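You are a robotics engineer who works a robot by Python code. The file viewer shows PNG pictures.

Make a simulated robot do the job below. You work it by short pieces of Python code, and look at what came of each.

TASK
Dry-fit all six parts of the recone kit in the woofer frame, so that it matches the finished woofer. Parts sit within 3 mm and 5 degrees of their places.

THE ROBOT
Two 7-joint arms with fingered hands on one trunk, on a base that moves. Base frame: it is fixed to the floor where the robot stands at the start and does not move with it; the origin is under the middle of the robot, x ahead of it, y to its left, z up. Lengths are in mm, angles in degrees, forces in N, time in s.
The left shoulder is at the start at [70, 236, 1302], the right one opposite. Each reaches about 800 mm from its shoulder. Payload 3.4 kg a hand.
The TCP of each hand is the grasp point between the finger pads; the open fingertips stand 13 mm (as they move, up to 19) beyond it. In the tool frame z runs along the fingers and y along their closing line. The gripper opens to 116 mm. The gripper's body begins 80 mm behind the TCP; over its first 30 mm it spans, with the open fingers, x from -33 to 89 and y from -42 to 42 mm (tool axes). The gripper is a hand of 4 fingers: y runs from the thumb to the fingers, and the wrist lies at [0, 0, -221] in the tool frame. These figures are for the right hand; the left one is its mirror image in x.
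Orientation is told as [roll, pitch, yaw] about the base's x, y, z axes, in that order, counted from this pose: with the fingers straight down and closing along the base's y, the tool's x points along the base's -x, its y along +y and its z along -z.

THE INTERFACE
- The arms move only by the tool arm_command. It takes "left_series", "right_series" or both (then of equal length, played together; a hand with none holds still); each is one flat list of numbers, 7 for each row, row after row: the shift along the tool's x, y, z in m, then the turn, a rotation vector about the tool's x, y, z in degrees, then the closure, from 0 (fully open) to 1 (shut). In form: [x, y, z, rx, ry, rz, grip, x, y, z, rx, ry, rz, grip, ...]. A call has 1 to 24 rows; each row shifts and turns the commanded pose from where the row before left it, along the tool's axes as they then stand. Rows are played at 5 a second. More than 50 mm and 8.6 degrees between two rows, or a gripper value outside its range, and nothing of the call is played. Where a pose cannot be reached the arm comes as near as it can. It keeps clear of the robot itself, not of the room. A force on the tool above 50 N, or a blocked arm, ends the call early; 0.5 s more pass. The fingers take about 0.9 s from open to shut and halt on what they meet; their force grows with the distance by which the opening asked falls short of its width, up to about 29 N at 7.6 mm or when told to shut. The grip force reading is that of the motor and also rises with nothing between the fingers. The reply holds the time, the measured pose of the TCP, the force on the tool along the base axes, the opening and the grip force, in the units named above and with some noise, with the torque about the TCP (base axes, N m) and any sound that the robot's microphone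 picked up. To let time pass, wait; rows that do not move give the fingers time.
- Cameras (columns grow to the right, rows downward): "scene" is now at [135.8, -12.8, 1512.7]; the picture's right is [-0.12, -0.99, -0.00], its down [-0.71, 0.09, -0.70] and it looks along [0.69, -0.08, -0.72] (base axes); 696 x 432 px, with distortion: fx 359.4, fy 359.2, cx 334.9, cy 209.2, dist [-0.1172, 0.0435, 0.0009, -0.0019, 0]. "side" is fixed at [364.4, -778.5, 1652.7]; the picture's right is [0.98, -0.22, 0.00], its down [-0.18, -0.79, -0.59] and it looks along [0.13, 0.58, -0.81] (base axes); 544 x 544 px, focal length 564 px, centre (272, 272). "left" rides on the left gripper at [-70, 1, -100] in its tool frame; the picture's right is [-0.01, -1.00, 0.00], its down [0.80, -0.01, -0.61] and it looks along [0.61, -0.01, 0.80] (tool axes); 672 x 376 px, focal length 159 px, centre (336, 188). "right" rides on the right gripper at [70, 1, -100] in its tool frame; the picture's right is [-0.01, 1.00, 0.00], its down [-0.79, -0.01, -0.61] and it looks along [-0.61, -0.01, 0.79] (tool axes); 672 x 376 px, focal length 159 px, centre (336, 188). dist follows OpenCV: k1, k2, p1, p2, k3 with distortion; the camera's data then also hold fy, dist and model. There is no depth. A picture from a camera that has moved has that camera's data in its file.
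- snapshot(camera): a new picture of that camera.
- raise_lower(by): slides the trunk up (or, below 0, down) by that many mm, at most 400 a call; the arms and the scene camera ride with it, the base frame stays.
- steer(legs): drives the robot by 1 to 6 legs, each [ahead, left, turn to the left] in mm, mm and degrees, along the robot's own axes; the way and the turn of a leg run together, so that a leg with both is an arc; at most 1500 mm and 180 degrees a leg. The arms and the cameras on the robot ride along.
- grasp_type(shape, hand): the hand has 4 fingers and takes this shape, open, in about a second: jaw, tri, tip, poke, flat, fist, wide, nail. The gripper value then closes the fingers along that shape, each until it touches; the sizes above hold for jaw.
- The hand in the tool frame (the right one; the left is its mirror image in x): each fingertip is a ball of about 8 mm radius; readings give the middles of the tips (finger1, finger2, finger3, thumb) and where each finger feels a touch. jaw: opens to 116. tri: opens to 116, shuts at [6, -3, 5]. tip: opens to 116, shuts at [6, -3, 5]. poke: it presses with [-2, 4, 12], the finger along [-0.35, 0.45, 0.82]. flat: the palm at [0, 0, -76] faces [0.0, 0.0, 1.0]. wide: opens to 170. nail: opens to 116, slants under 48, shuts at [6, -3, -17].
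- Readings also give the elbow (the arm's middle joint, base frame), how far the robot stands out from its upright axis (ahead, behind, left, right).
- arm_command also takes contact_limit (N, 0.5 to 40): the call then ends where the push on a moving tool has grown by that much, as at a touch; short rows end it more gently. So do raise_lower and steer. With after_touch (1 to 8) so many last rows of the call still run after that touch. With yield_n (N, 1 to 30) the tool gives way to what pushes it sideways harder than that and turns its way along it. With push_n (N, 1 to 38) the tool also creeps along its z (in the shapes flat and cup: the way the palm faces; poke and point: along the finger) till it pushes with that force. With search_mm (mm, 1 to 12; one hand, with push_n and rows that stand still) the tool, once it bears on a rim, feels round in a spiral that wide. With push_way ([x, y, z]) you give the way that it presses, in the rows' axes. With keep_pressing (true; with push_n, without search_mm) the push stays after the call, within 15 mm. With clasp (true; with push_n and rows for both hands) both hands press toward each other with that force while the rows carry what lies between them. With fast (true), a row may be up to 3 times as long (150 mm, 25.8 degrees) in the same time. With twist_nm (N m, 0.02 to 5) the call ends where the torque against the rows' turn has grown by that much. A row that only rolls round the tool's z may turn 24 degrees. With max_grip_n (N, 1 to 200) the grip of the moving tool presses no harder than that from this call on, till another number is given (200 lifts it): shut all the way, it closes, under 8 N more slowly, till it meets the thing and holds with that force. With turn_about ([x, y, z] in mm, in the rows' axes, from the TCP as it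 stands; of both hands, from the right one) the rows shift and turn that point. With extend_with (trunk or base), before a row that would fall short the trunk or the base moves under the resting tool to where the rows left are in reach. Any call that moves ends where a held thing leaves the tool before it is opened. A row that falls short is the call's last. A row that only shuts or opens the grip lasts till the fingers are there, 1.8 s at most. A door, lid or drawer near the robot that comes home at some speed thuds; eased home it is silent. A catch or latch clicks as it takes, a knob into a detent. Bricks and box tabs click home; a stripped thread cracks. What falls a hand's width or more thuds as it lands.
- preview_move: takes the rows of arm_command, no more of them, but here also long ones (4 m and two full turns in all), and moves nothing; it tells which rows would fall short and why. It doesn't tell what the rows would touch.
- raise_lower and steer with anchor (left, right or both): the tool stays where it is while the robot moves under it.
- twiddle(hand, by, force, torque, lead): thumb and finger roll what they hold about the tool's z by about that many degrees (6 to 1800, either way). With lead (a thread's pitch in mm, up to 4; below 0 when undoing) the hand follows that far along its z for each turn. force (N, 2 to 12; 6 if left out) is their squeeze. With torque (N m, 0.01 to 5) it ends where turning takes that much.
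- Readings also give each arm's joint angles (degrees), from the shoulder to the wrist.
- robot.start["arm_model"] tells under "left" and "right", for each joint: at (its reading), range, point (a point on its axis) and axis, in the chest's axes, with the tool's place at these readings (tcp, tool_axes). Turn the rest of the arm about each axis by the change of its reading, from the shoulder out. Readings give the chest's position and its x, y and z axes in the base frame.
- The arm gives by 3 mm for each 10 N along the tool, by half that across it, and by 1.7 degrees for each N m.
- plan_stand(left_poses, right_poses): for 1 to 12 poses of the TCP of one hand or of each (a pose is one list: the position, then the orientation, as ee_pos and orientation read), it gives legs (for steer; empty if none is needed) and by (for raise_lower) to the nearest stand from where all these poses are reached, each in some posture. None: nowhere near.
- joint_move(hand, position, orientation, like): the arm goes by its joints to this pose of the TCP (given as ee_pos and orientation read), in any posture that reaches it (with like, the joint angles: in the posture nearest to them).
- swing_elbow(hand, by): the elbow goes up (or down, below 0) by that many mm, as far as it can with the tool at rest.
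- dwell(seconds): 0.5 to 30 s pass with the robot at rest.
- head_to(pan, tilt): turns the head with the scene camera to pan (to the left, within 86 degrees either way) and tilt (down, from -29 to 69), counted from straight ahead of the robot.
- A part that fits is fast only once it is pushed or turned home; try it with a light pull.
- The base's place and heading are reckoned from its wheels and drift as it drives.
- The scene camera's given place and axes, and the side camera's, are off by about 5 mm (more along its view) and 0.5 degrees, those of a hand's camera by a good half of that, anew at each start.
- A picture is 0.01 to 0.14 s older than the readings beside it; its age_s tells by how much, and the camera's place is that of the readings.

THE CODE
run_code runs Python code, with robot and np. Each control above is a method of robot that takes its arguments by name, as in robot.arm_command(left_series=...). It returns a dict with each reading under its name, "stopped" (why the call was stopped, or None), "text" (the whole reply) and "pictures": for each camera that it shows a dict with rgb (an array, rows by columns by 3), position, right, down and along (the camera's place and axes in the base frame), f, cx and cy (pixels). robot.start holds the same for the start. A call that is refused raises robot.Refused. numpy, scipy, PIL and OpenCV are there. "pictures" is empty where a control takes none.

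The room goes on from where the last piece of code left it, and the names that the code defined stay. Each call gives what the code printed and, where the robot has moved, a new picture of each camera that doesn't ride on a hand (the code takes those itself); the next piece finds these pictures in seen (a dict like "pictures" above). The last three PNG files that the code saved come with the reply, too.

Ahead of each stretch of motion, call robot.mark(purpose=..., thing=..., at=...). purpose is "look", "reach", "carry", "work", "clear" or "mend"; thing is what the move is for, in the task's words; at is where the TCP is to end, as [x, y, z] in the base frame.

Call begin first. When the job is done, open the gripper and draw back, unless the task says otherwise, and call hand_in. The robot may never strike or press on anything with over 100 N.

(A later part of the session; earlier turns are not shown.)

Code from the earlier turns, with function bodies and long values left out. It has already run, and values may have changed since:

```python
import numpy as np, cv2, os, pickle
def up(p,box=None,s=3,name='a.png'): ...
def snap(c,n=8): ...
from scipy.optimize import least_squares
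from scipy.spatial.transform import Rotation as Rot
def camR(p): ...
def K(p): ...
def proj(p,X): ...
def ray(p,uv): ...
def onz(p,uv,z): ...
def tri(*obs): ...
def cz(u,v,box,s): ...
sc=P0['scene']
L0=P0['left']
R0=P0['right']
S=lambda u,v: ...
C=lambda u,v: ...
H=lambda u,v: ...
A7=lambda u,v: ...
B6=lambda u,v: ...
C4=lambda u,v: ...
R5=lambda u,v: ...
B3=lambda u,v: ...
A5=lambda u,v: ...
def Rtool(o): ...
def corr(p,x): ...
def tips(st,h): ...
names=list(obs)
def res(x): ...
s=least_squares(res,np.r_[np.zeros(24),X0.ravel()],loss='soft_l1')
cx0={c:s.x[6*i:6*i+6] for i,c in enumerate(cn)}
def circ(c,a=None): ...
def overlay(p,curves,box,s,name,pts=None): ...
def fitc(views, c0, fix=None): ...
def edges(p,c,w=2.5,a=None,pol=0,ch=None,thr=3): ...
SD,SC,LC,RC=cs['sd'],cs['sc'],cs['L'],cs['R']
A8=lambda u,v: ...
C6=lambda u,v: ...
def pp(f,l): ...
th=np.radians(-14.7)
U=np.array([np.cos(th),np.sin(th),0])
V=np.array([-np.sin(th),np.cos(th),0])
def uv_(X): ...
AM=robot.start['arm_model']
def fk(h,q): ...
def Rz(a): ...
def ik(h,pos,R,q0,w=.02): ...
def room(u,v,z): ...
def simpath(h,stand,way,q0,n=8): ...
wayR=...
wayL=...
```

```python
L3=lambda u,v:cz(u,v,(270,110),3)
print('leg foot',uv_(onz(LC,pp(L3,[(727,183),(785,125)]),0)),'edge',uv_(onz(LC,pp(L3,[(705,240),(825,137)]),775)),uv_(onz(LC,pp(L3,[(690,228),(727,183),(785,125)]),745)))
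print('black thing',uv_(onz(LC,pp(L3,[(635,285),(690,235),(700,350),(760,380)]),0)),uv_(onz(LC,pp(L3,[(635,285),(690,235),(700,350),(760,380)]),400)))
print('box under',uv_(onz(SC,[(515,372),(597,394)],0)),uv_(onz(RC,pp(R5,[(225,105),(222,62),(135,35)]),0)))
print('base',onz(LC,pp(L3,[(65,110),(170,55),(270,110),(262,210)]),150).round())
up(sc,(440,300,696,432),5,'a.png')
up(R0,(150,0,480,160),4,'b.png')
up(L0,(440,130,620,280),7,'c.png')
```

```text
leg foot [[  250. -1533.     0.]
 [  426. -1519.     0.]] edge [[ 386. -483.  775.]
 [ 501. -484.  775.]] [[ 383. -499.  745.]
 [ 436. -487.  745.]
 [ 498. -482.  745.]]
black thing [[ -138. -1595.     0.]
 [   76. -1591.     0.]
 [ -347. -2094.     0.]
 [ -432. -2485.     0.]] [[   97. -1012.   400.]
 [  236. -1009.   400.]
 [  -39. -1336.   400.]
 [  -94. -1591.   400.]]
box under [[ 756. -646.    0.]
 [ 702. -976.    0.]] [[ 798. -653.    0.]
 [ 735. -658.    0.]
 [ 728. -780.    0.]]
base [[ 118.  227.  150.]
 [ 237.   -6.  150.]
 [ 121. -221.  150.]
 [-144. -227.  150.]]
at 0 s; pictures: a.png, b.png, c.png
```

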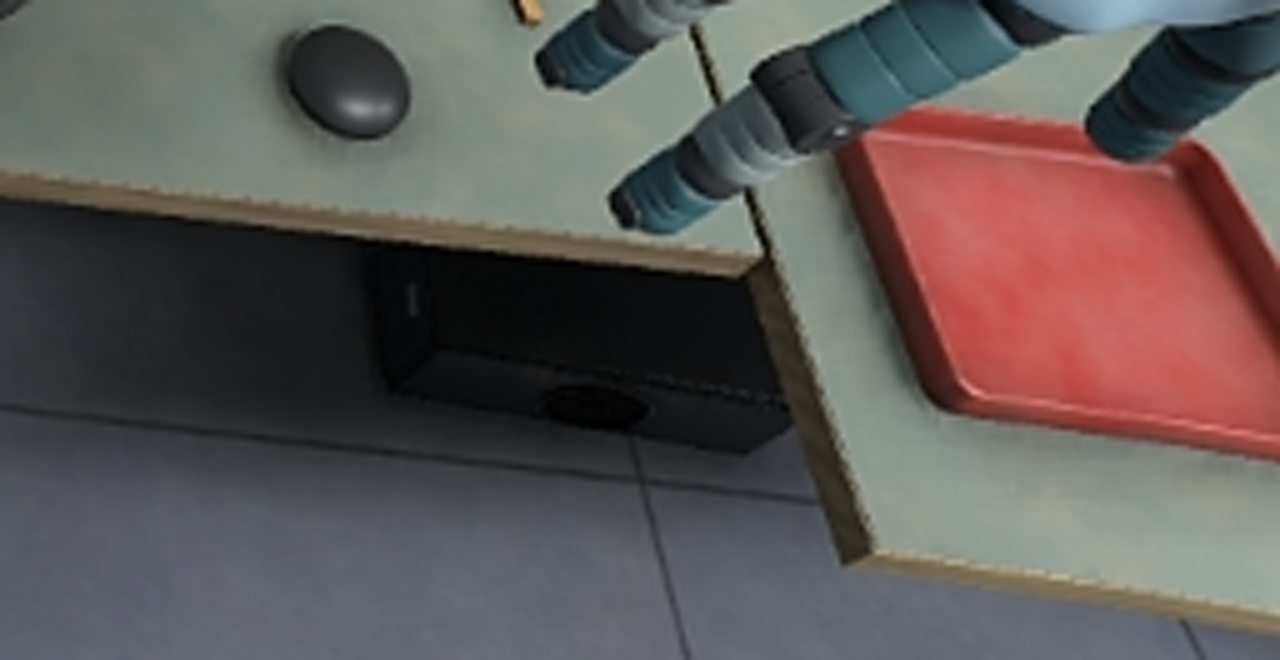

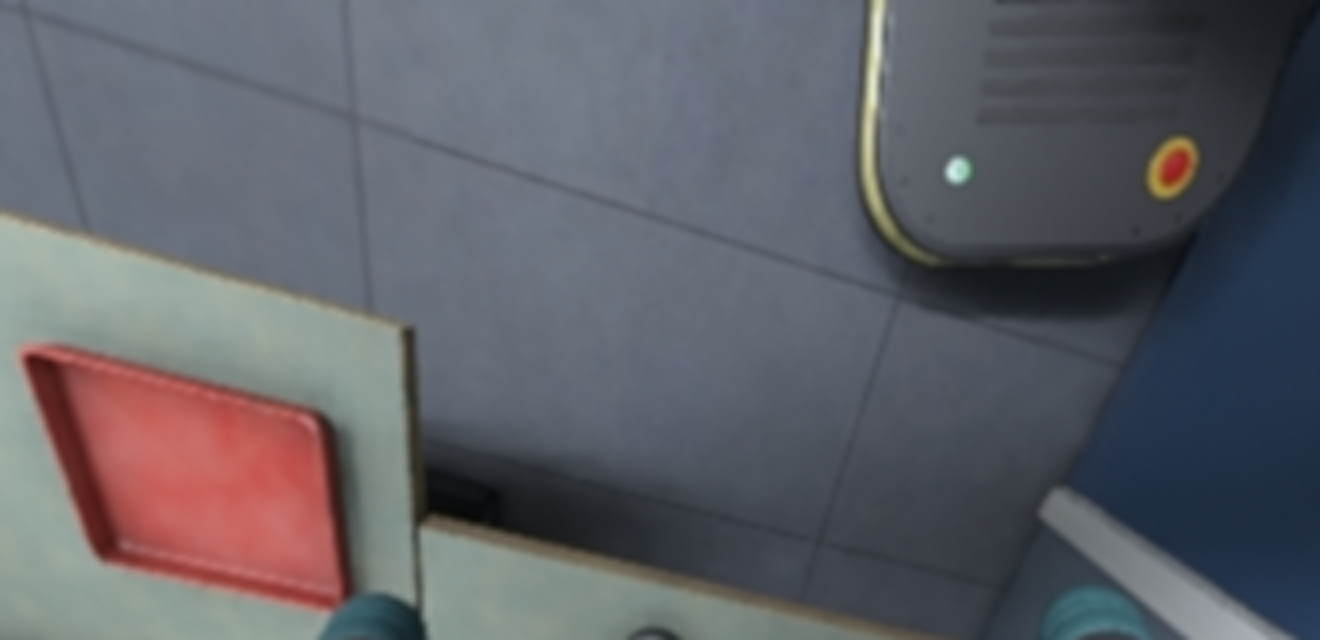

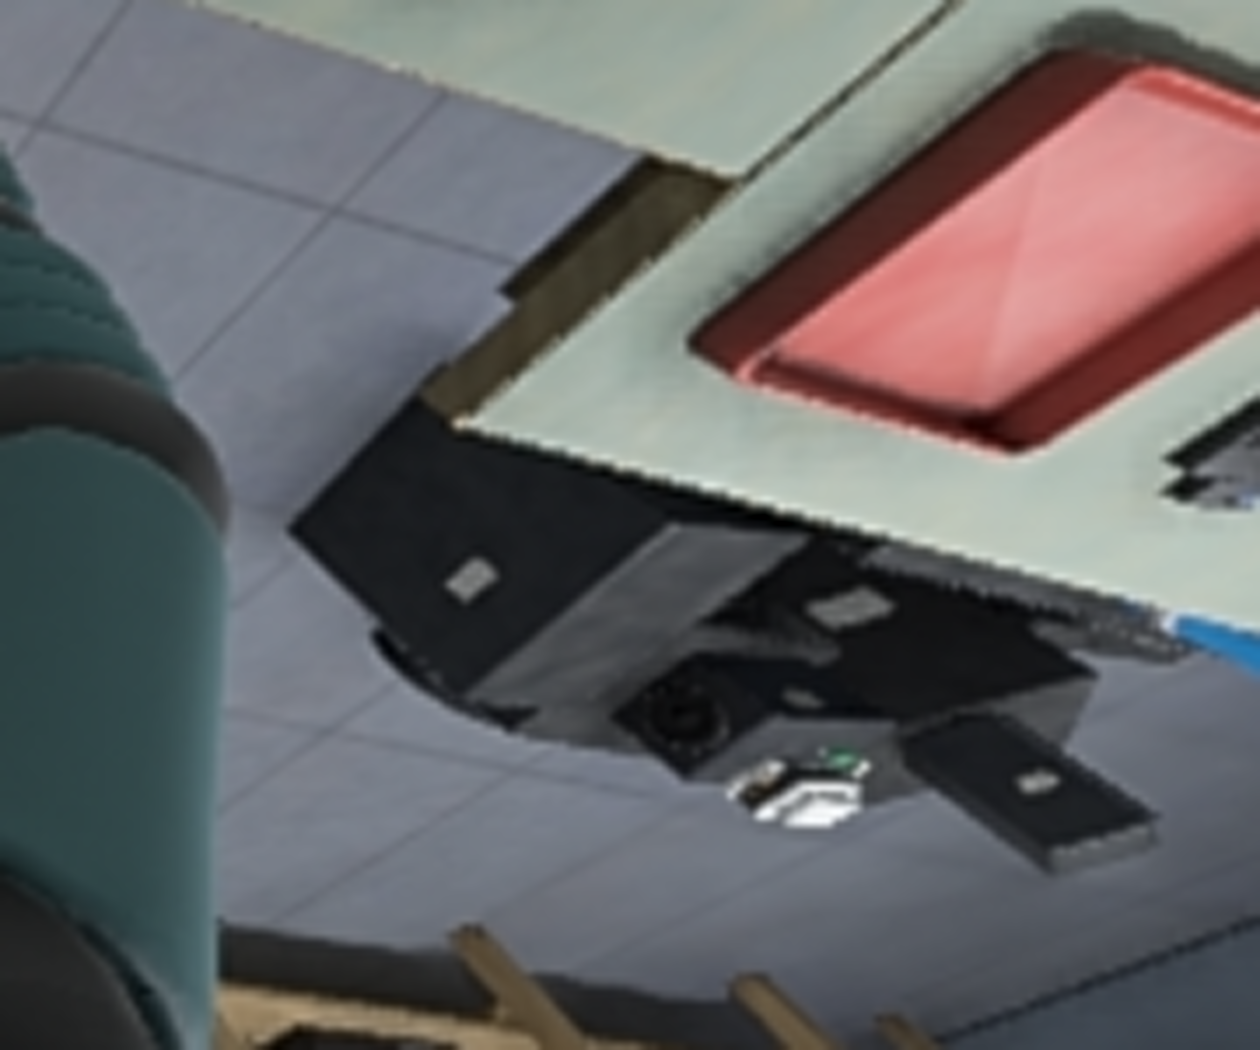

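```python
wayL=[('coil+',(room(702,233,900),-85)),('coil',(room(702,233,818),-85)),('fr+',(room(608,-84,900),-45)),('fr',(room(608,-84,830),-45)),('sp',(room(589,240,795),-75)),('fr',(room(608,-84,830),-45)),('cone',(room(734,120,810),-15)),('fr+',(room(608,-84,900),-15)),('cap',(room(561,-305,790),-15)),('fr',(room(608,-84,850),-15)),
('g1',(room(672,-287,790),-75)),('fr',(room(676,-45,865),-75)),('g2',(room(778,-295,790),-82)),('fr',(room(540,-123,865),105))]
for stand in [(290,-270,-14.7,1303),(280,-270,-20,1303),(290,-270,-14.7,1260)]:
    print(stand); simpath('left',stand,wayL,AM['left']['at'])
print(room(290,-270,0))
```

```text
(290, -270, -14.7, 1303)
  coil+    err 0.0 q [  39.   77.  -62.   83.  -98.   67. -155.] elbow [ 423.  229. 1243.] maxv 229.0
  coil     err 0.0 q [  35.   66.  -65.   69. -100.   59. -160.] elbow [ 445.  208. 1201.] maxv 227.0
  fr+      err 0.0 q [  33.   56.  -67.  126. -130.   86.  -55.] elbow [ 461.  180. 1162.] maxv 222.0
  fr       err 0.0 q [  28.   52.  -72.  115. -136.   77.  -58.] elbow [ 457.  166. 1139.] maxv 179.0
  sp       err 0.0 q [  23.   82.  -72.   87.  -98.   41. -143.] elbow [ 390.  236. 1248.] maxv 236.0
  fr       err 0.0 q [  28.   52.  -71.  115. -137.   77.  -58.] elbow [ 456.  165. 1138.] maxv 236.0
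  cone     err 0.0 q [  34.   56.  -59.   77. -115.   66.  -72.] elbow [ 467.  180. 1165.] maxv 188.0
  fr+      err 0.0 q [  29.   55.  -64.  126. -131.   87.  -26.] elbow [ 455.  178. 1154.] maxv 196.0
  cap      err 0.0 q [  26.   10.  -81.   90. -153.   86.  -13.] elbow [ 483.  -14. 1059.] maxv 158.0
  fr       err 0.0 q [  27.   53.  -68.  119. -135.   81.  -28.] elbow [ 454.  169. 1142.] maxv 169.0
  g1       err 0.0 q [  43.    7.  -85.   73. -135.   76.  -82.] elbow [ 547.  -25. 1104.] maxv 149.0
  fr       err 0.0 q [  45.   55.  -77.  108. -122.   75.  -96.] elbow [ 488.  176. 1180.] maxv 176.0
  g2       err 0.0 q [  53.  -14.  -80.   25. -124.   66. -114.] elbow [ 566. -126. 1150.] maxv 153.0
  fr       err 0.0 q [ -11.   33.  -39.  130. -162.   99.   79.] elbow [ 336.  103. 1064.] maxv 103.0
(280, -270, -20, 1303)
  coil+    err 0.0 q [  35.   84.  -63.   84.  -92.   62. -156.] elbow [ 434.  226. 1267.] maxv 226.0
  coil     err 0.0 q [  32.   73.  -66.   71.  -94.   54. -160.] elbow [ 457.  208. 1219.] maxv 224.0
  fr+      err 0.0 q [  32.   63.  -67.  129. -128.   81.  -52.] elbow [ 477.  184. 1184.] maxv 220.0
  fr       err 0.0 q [  28.   58.  -72.  117. -135.   73.  -54.] elbow [ 475.  169. 1157.] maxv 183.0
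  sp       err 0.0 q [  20.   87.  -76.   88.  -91.   35. -144.] elbow [ 415.  230. 1266.] maxv 230.0
  fr       err 0.0 q [  27.   58.  -71.  117. -135.   74.  -54.] elbow [ 475.  169. 1157.] maxv 230.0
  cone     err 0.0 q [  31.   63.  -61.   79. -110.   62.  -70.] elbow [ 478.  184. 1185.] maxv 192.0
  fr+      err 0.0 q [  29.   63.  -64.  129. -129.   82.  -23.] elbow [ 473.  183. 1179.] maxv 200.0
  cap      err 0.0 q [  27.   14.  -80.   93. -150.   85.   -9.] elbow [ 502.  -11. 1064.] maxv 164.0
  fr       err 0.0 q [  27.   59.  -69.  121. -134.   76.  -24.] elbow [ 473.  174. 1163.] maxv 174.0
  g1       err 0.0 q [  44.   14.  -84.   77. -133.   75.  -78.] elbow [ 562.  -20. 1108.] maxv 154.0
  fr       err 0.0 q [  44.   62.  -78.  111. -121.   71.  -93.] elbow [ 501.  178. 1197.] maxv 178.0
  g2       err 0.0 q [  52.   -3.  -81.   39. -123.   68. -107.] elbow [ 583. -100. 1141.] maxv 156.0
  fr       err 0.0 q [ -10.   42.  -39.  132. -156.   95.   88.] elbow [ 371.  131. 1086.] maxv 131.0
(290, -270, -14.7, 1260)
  coil+    err 0.0 q [  41.   81.  -59.   88.  -97.   72. -154.] elbow [ 413.  234. 1218.] maxv 234.0
  coil     err 0.0 q [  37.   72.  -63.   77. -100.   63. -157.] elbow [ 432.  221. 1181.] maxv 233.0
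  fr+      err 0.0 q [  37.   58.  -65.  131. -124.   91.  -53.] elbow [ 468.  186. 1134.] maxv 230.0
  fr       err 0.0 q [  32.   55.  -70.  122. -132.   82.  -56.] elbow [ 461.  176. 1112.] maxv 185.0
  sp       err 0.0 q [  26.   90.  -72.   95.  -96.   44. -142.] elbow [ 378.  242. 1237.] maxv 242.0
  fr       err 0.0 q [  32.   55.  -71.  122. -132.   82.  -56.] elbow [ 462.  176. 1113.] maxv 241.0
  cone     err 0.0 q [  36.   61.  -60.   85. -113.   70.  -70.] elbow [ 461.  195. 1144.] maxv 201.0
  fr+      err 0.0 q [  35.   58.  -63.  131. -124.   92.  -24.] elbow [ 465.  185. 1130.] maxv 207.0
  cap      err 0.0 q [  31.   11.  -82.   98. -147.   91.   -8.] elbow [ 503.   -6. 1028.] maxv 166.0
  fr       err 0.0 q [  33.   56.  -69.  125. -130.   85.  -25.] elbow [ 462.  179. 1118.] maxv 179.0
  g1       err 0.0 q [  47.   10.  -85.   81. -131.   81.  -78.] elbow [ 561.  -11. 1077.] maxv 160.0
  fr       err 0.0 q [  50.   58.  -77.  114. -118.   79.  -94.] elbow [ 490.  186. 1156.] maxv 186.0
  g2       err 0.0 q [  55.   -5.  -82.   45. -123.   74. -105.] elbow [ 583.  -83. 1111.] maxv 163.0
  fr       err 0.0 q [  -4.   37.  -41.  137. -155.  106.   86.] elbow [ 362.  118. 1029.] maxv 118.0
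[ 211.99300327 -334.75209718    0.        ]
at 0 s; pictures: none, as the robot has not moved
```

```python
tgt=room(280,-265,0)[:2]-np.array([-3.9,-.5]); t=np.radians(-18)
Vm=np.array([[np.sin(t),-(1-np.cos(t))],[1-np.cos(t),np.sin(t)]])/t
leg=np.linalg.solve(Vm,tgt); print(leg)
robot.mark(purpose='reach',thing='voice coil',at=[636,-530,1050])
r=robot.steer(legs=[[float(leg[0]),float(leg[1]),-18.]]); print(r['text'])
print(uv_([list(r['robot x, y, heading'][:2])+[0]]))
```

```text
[ 257.12567643 -291.5929669 ]
time: 3.2
left_ee_pos: [642.9, -527.3, 1050.2]
left_orientation: [0.1, 0.1, -17.8]
left_wrist_force: [0.0, -0.1, -0.8]
left_wrist_torque: [0.01, 0.02, 0.03]
left_width: 115.9
left_grasp_force: 0.1
left_shape: jaw
left_fingertips: [[-19.4, 66.1, 5.5], [19.3, 65.6, 5.2], [19.3, -66.0, 5.0], [-19.4, -65.9, 5.1]]
left_joint angles: [66.2, -1.8, -64.5, 73.8, -121.4, 106.1, -24.4]
left_elbow: [588.4, -234.2, 1202.6]
right_ee_pos: [382.5, -769.3, 1122.3]
right_orientation: [0.1, 0.1, -17.6]
right_wrist_force: [0.3, -0.7, -0.3]
right_wrist_torque: [-0.01, 0.04, 0.03]
right_width: 115.9
right_grasp_force: 0.0
right_shape: jaw
right_fingertips: [[19.0, 66.6, 4.9], [-18.4, 66.3, 4.5], [-18.4, -65.5, 4.9], [18.4, -65.8, 5.1]]
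right_joint angles: [47.9, 112.3, -44.4, 137.4, -75.8, 82.9, 120.3]
right_elbow: [81.3, -807.8, 1377.9]
trunk travel left (down, up): [-809.0, 131.0]
robot x, y, heading: [211.9, -326.6, -17.7]
stands out: [566.0, 263.0, 296.0, 571.0]
chest position: [215.5, -329.1, 1301.2]
chest axes: [[0.9521, -0.3058, -0.0017], [0.3058, 0.9521, 0.0011], [0.0013, -0.0016, 1.0]]
head pan, tilt: [-7.1, 45.7]
[[ 288. -262.    0.]]
at 3 s; pictures: scene, side
```

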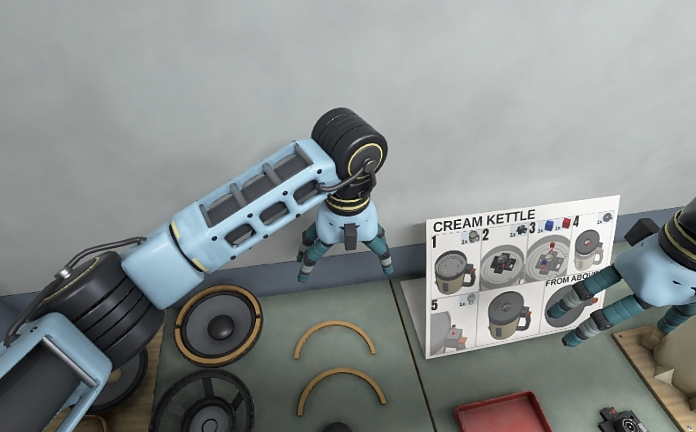

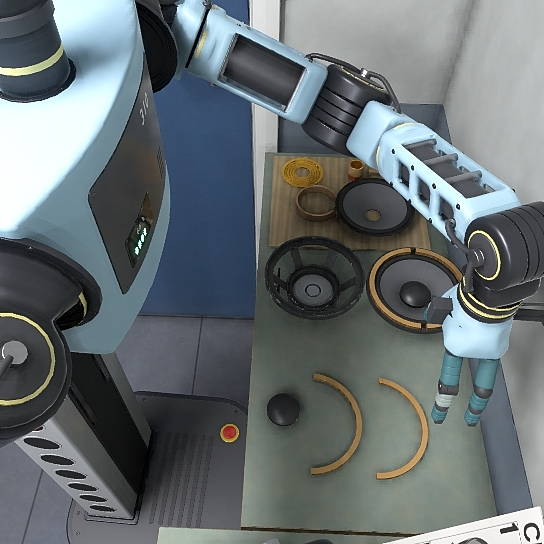

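```python
last=r
LP=[]   # left camera pictures
def lsnap(n=6,name=None,box=None,s=2):
    ps=[robot.snapshot(camera='left')['pictures']['left'] for _ in range(n)]
    p=dict(ps[-1]); p['rgb']=np.clip(np.mean([q['rgb'].astype(float) for q in ps],0)+.5,0,255).astype(np.uint8)
    for k in ['position','right','down','along']: p[k]=np.mean([q[k] for q in ps],0)
    p['tcp']=np.array(last['left_ee_pos']); p['ori']=np.array(last['left_orientation']); p['tips']=np.array(last['left_fingertips'])
    LP.append(p)
    if name: up(p,box,s,name)
    print('LP',len(LP)-1,p['position'].round(1),np.std([q['position'] for q in ps],0).round(2))
    return p
p=lsnap(8,'a.png')
sc1=snap('scene'); sd1=snap('side')
up(sc1,(60,270,420,432),4,'b.png')
print(sc1['position'],sd1['position'])
```

```text
LP 0 [ 710.4 -548.9 1149.4] [0. 0. 0.]
[ 339.  -380.1 1512.8] [ 364.4 -778.5 1652.7]
at 3 s; pictures: a.png, b.png
```

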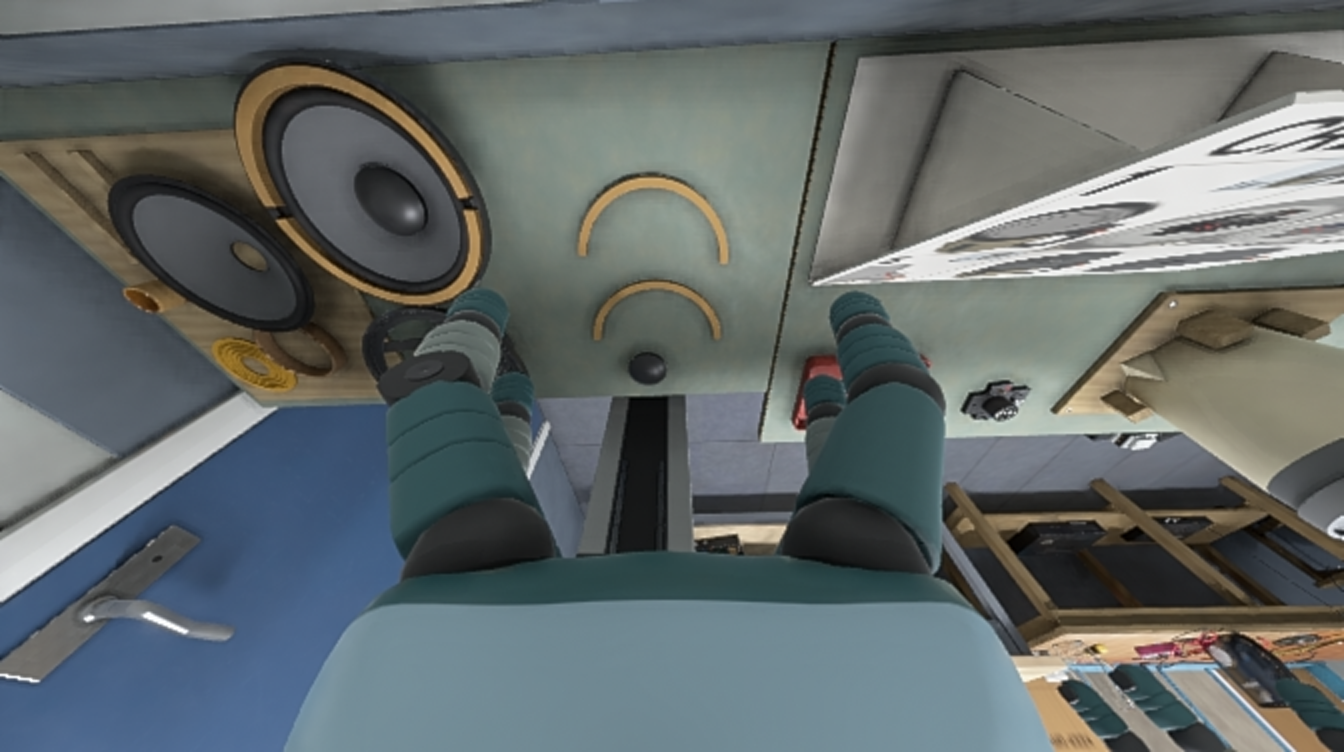

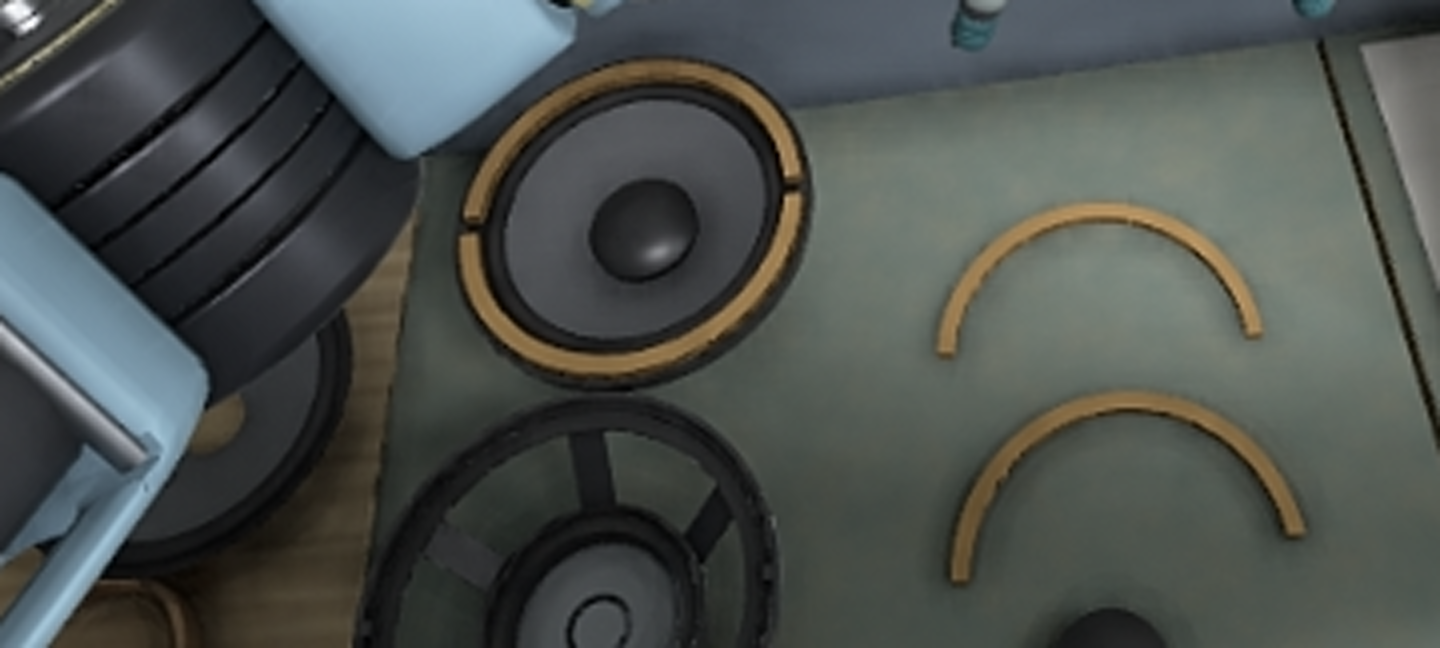

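```python
Q4=lambda u,v:cz(u,v,(60,270),4)
Xw=dict(zip(names,s.x[24:].reshape(-1,3)))
SC1=corr(sc1,cx0['sc']); L1=corr(LP[0],cx0['L'])
ob=[(SC1,'g1a',Q4(960,580)),(SC1,'g1b',Q4(1297,533)),(SC1,'g2a',Q4(946,354)),(SC1,'g2b',Q4(1254,334)),(SC1,'ff',Q4(471,228)),(SC1,'fn',Q4(792,186)),(SC1,'pole',Q4(599,625)),
(L1,'g1a',H(598,339)),(L1,'g1b',H(717,338)),(L1,'g2a',H(582,255)),(L1,'g2b',H(724,264)),(L1,'ff',H(275,214)),(L1,'fn',H(470,202)),(L1,'sp',H(254,365)),(L1,'ct',H(141,300))]
def W2O(X,d): return (np.atleast_2d(X)-[212,-327,0])@Rz(d[3]).T+[212,-327,0]+d[:3]
f=lambda d:np.concatenate([proj(c,W2O(Xw[n],d))[0]-uv for c,n,uv in ob])
sdrift=least_squares(f,np.zeros(4)); drift=sdrift.x; print(drift.round(2),sdrift.fun.round(1))
# motion helpers
def pose():
    return np.array(last['left_ee_pos'],float),Rtool(last['left_orientation'])
GR=[0.0]
def rows_for(way,step=40,rstep=8,p=None,R=None,g=None):
    if p is None: p,R=pose()
    if g is None: g=GR[0]
    rows=[]
    for w in way:
        P=np.array(w[0],float); Rw=Rtool([0,0,w[1]]) if np.isscalar(w[1]) else w[1]; gw=w[2] if len(w)>2 and w[2] is not None else g
        st=w[3] if len(w)>3 else step
        rv=Rot.from_matrix(R.T@Rw).as_rotvec()
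        n=max(1,int(np.ceil(np.linalg.norm(P-p)/st-1e-6)),int(np.ceil(np.degrees(np.linalg.norm(rv))/rstep)))
        p0,R0_,g0=p,R,g
        for k in range(1,n+1):
            pk=p0+(P-p0)*k/n; Rk=R0_@Rot.from_rotvec(rv*k/n).as_matrix(); g=g0+(gw-g0)*k/n
            rows.append(list(R.T@(pk-p)/1000)+list(np.degrees(Rot.from_matrix(R.T@Rk).as_rotvec()))+[g])
            p,R=pk,Rk
    return rows
def show(r):
    for k in ['stopped','time','left_ee_pos','left_orientation','left_wrist_force','left_wrist_torque','left_width','left_grasp_force','left_fingertips','left_joint angles']: print(k,r.get(k))
    print('elbow uv',uv_(r['left_elbow'])[0],'chest',r['chest position'])
    for l in r['text'].split('\n'):
        if not any(l.startswith(k) for k in ['time','left_ee','left_ori','left_wrist_force:','left_wrist_torque:','left_width','left_grasp','left_shape','left_fingertips','left_joint','left_elbow','right_','trunk','robot x','stands','chest','head']): print('>>',l)
def play(rows,quiet=False,**kw):
    global last
    last=robot.arm_command(left_series=[float(x) for row in rows for x in row],**kw); GR[0]=rows[-1][6]
    if not quiet: show(last)
    return last
def go(way,step=40,rstep=8,quiet=False,**kw): return play(rows_for(way,step,rstep),quiet,**kw)
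def prev(way): print(robot.preview_move(left_series=[float(x) for row in rows_for(way) for x in row])['text'])
print(W2O([[738.4,46.9,823],[566.6,-236,810]],drift))
prev([([645,-250,960],-50),([725,20,900],-85),([738,47,818],-85)])
```

```text
[ 2.14  0.41 -2.59 -0.19] [-0.2  0.2 -0.7  0.6 -0.2  0.4  0.   0.3  0.7 -0.3  0.9 -0.1  0.4  1.
 -0.   0.   0.5  0.2  0.5 -0.2  0.3 -1.   0.2 -0.9 -1.4  0.3  1.   0.5
 -1.   0.4]
[[ 741.75255995   45.59953232  820.41101458]
 [ 569.03733121 -236.74263556  807.41101458]]
every row is in reach
left fingertips at the last pose, as now bent (base frame): [[806.0, 35.0, 813.0], [802.0, 73.0, 813.0], [671.0, 61.0, 813.0], [674.0, 23.0, 813.0]]
at 3 s; pictures: scene, side
```

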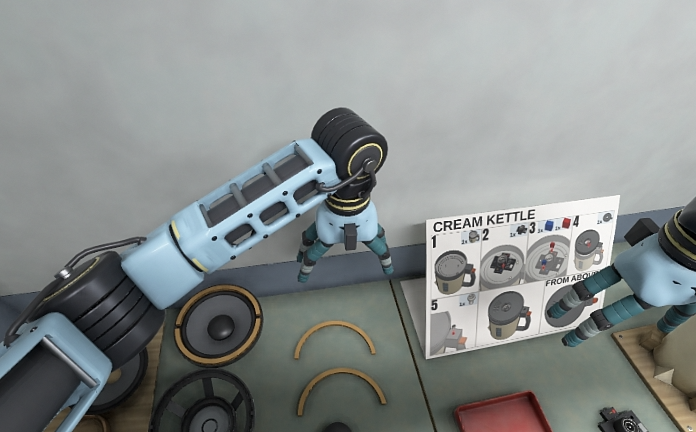

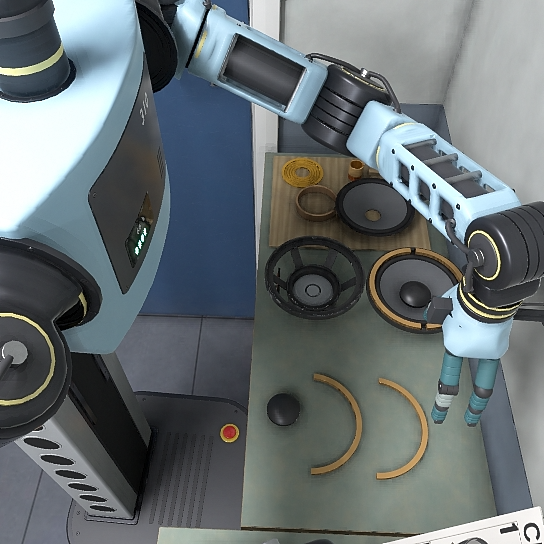

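```python
robot.mark(purpose='reach',thing='voice coil',at=[740,46,815])
go([([640,-215,945],-52,0)],step=45)
p=lsnap(8,'a.png')
```

```text
stopped None
time 6.2
left_ee_pos [640.9, -214.1, 945.5]
left_orientation [-0.1, -0.1, -51.9]
left_wrist_force [0.3, 0.6, 0.0]
left_wrist_torque [0.01, -0.03, 0.0]
left_width 115.9
left_grasp_force 0.0
left_fingertips [[-19.4, 66.1, 5.5], [19.3, 65.6, 5.2], [19.3, -66.0, 5.0], [-19.4, -65.9, 5.1]]
left_joint angles [48.3, 65.3, -70.9, 122.6, -114.5, 82.6, -68.0]
elbow uv [ 495.  200. 1218.] chest [216.3, -327.1, 1302.5]
>> left joints allow a turn about the tool's z of: [100.0, -260.0]
LP 1 [ 684.5 -269.5 1045.7] [0. 0. 0.]
at 6 s; pictures: scene, side, a.png
```

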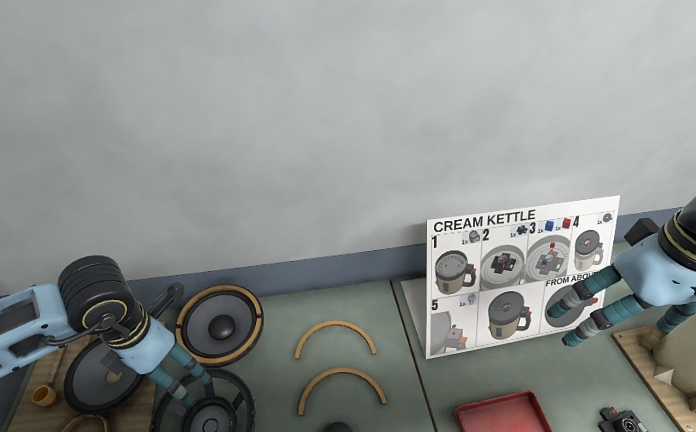

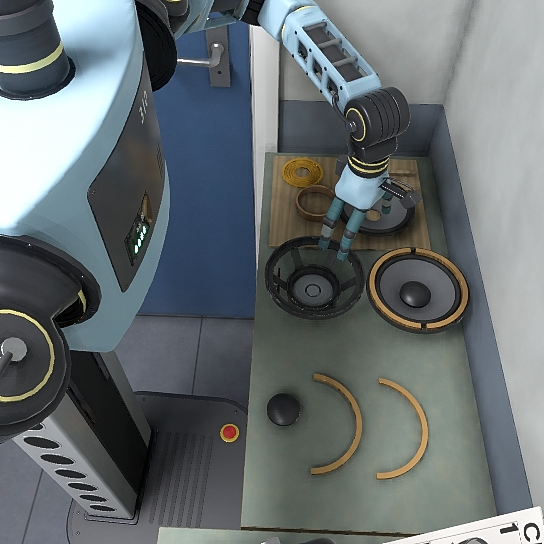

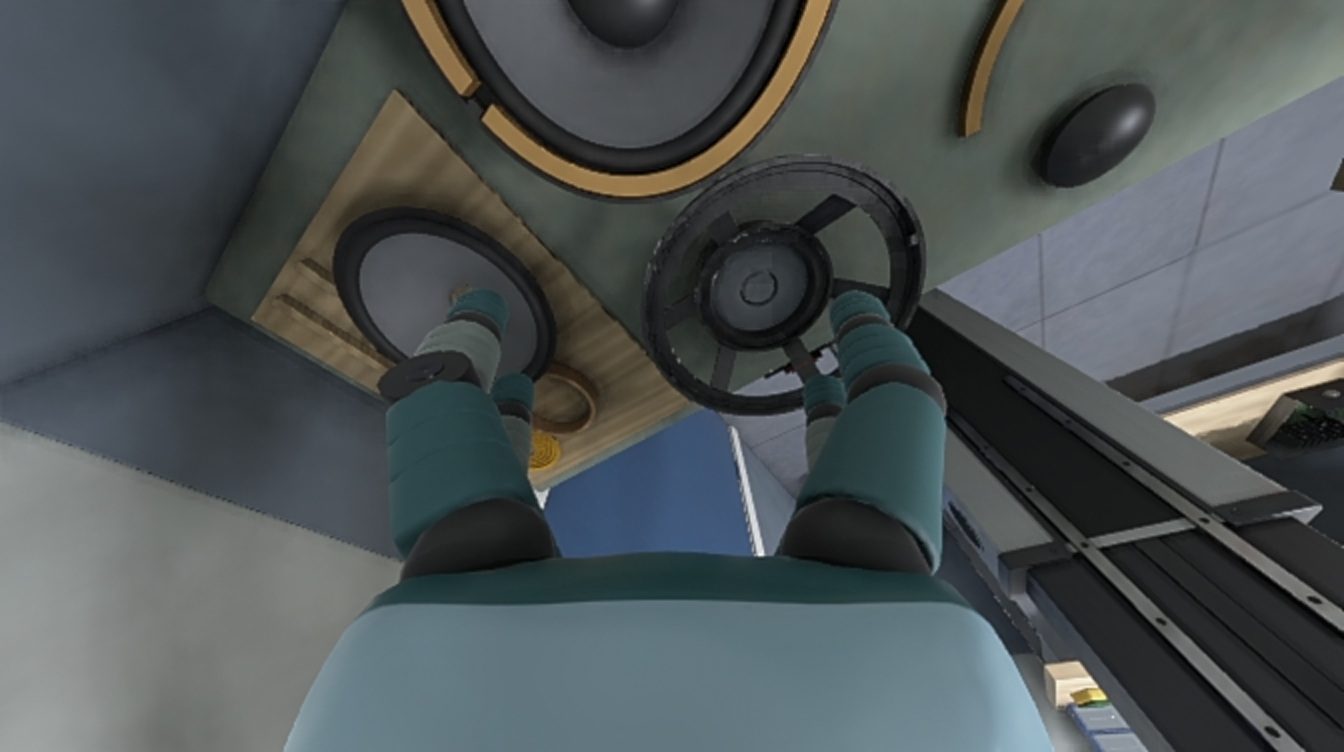

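```python
def upg(p,box,s,name,g=0.6):
    im=(255*(p['rgb']/255.)**g).astype(np.uint8); up(im,box,s,name)
p=LP[1]
upg(p,(310,65,475,215),7,'a.png',.55)
upg(p,(190,0,430,110),6,'b.png',.7)
upg(p,(470,20,600,110),9,'c.png',.7)
```

```text
at 6 s; pictures: a.png, b.png, c.png
```

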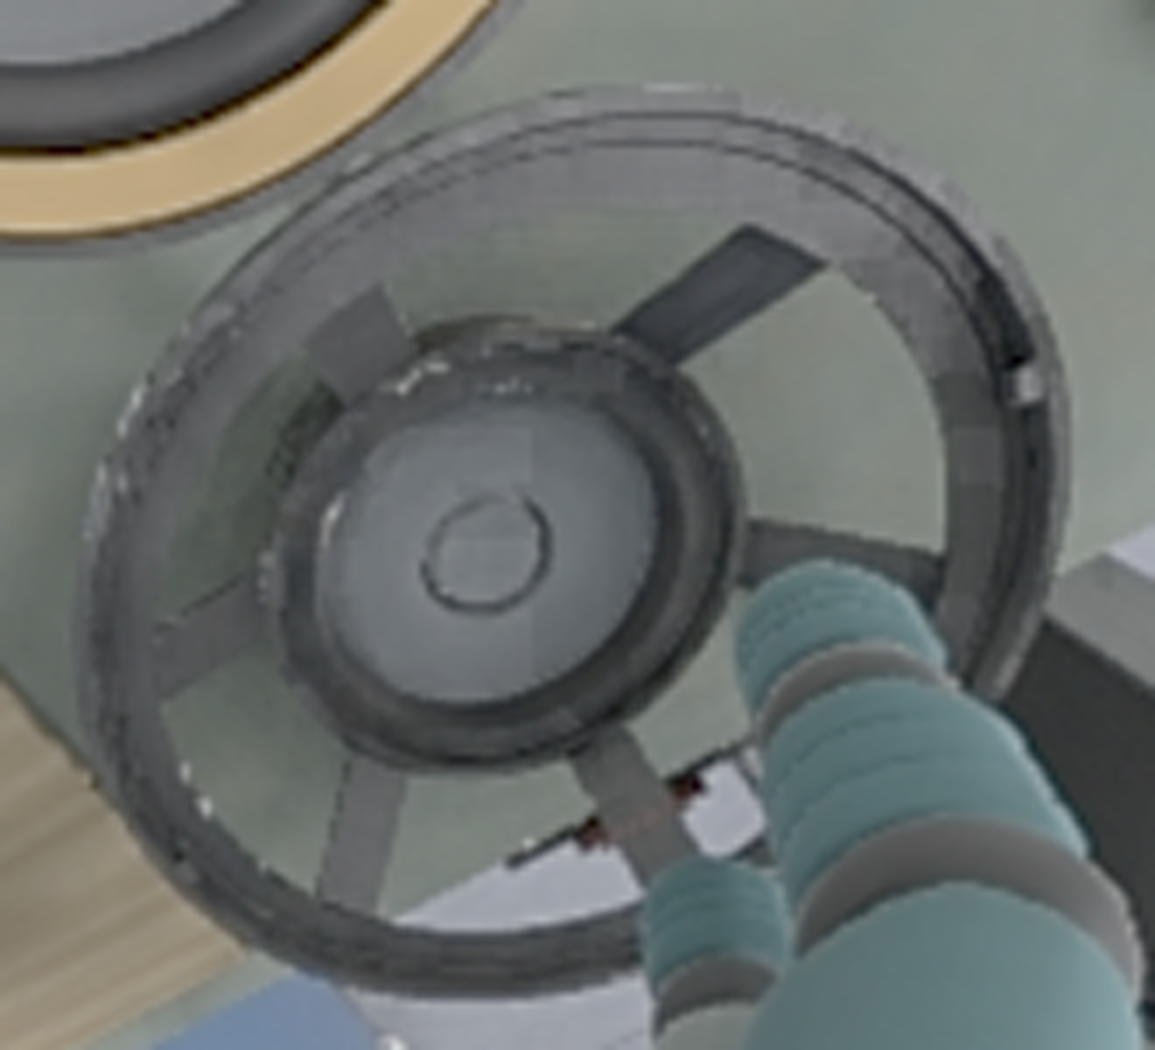

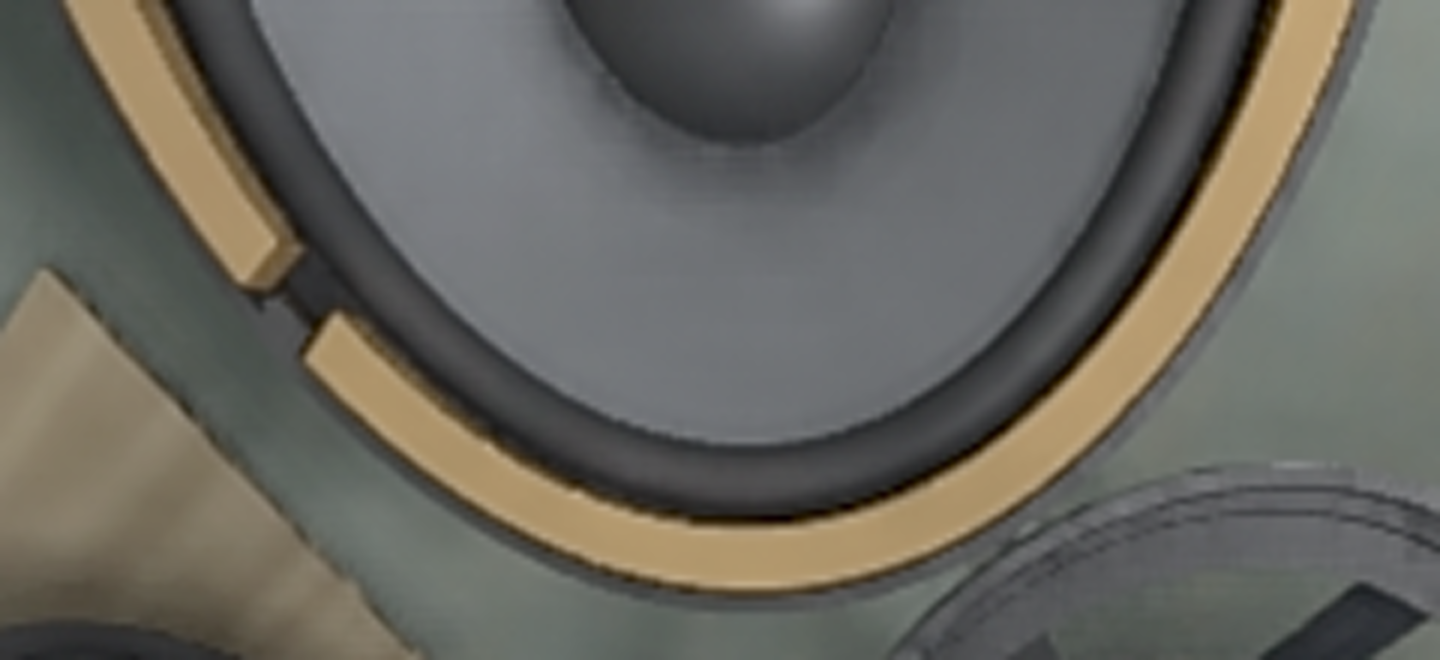

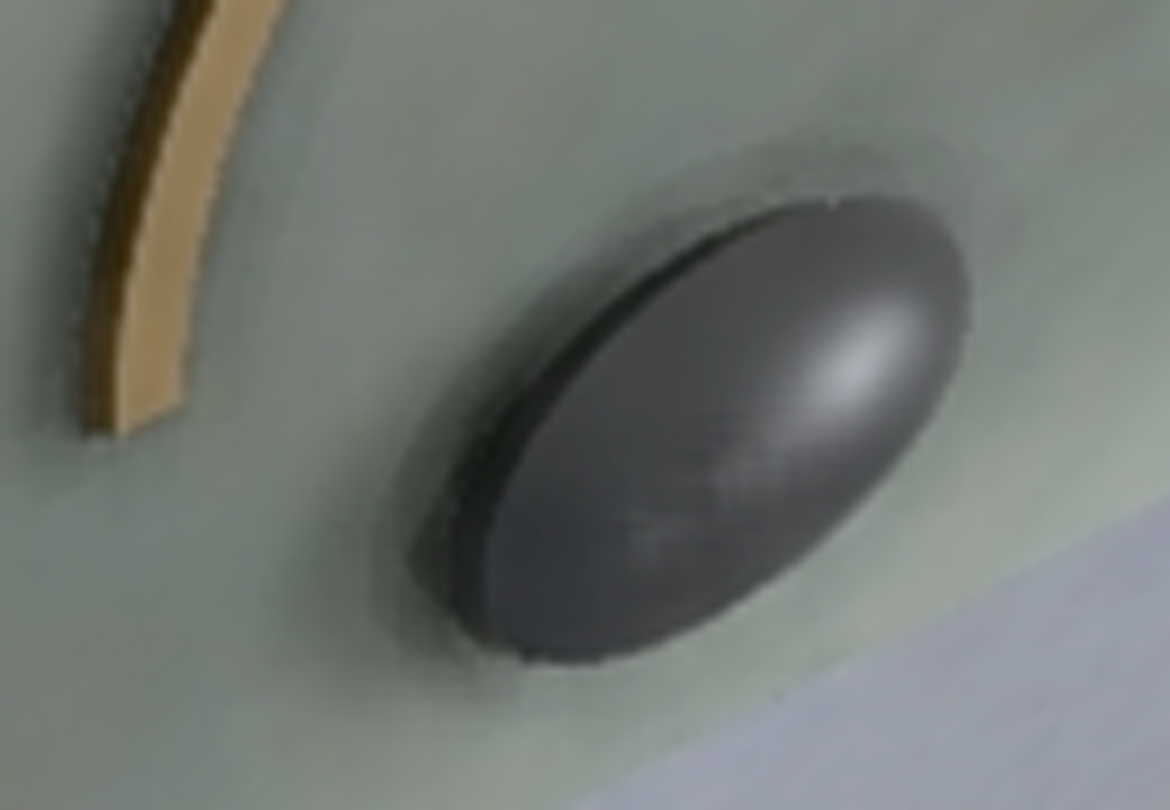

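```python
go([([730,15,895],-82,.55),([740,45,868],-85,.64)],step=45)
p=lsnap(8,'a.png')
upg(p,(230,120,450,290),6,'b.png',.7)
```

```text
stopped None
time 8.2
left_ee_pos [740.9, 45.4, 868.7]
left_orientation [0.1, -0.1, -85.1]
left_wrist_force [0.3, -0.5, -0.6]
left_wrist_torque [-0.02, -0.02, -0.03]
left_width 41.7
left_grasp_force 0.0
left_fingertips [[-18.8, 27.8, 4.5], [18.9, 28.2, 4.1], [18.5, -27.3, 3.8], [-19.4, -28.9, 3.6]]
left_joint angles [39.8, 79.5, -71.0, 82.5, -95.0, 58.5, -154.3]
elbow uv [ 444.  232. 1253.] chest [215.3, -328.4, 1303.4]
>> left joints allow a turn about the tool's z of: [10.0, -320.0]
LP 2 [746.9 -23.2 967.5] [0. 0. 0.]
at 8 s; pictures: scene, side, a.png, b.png
```

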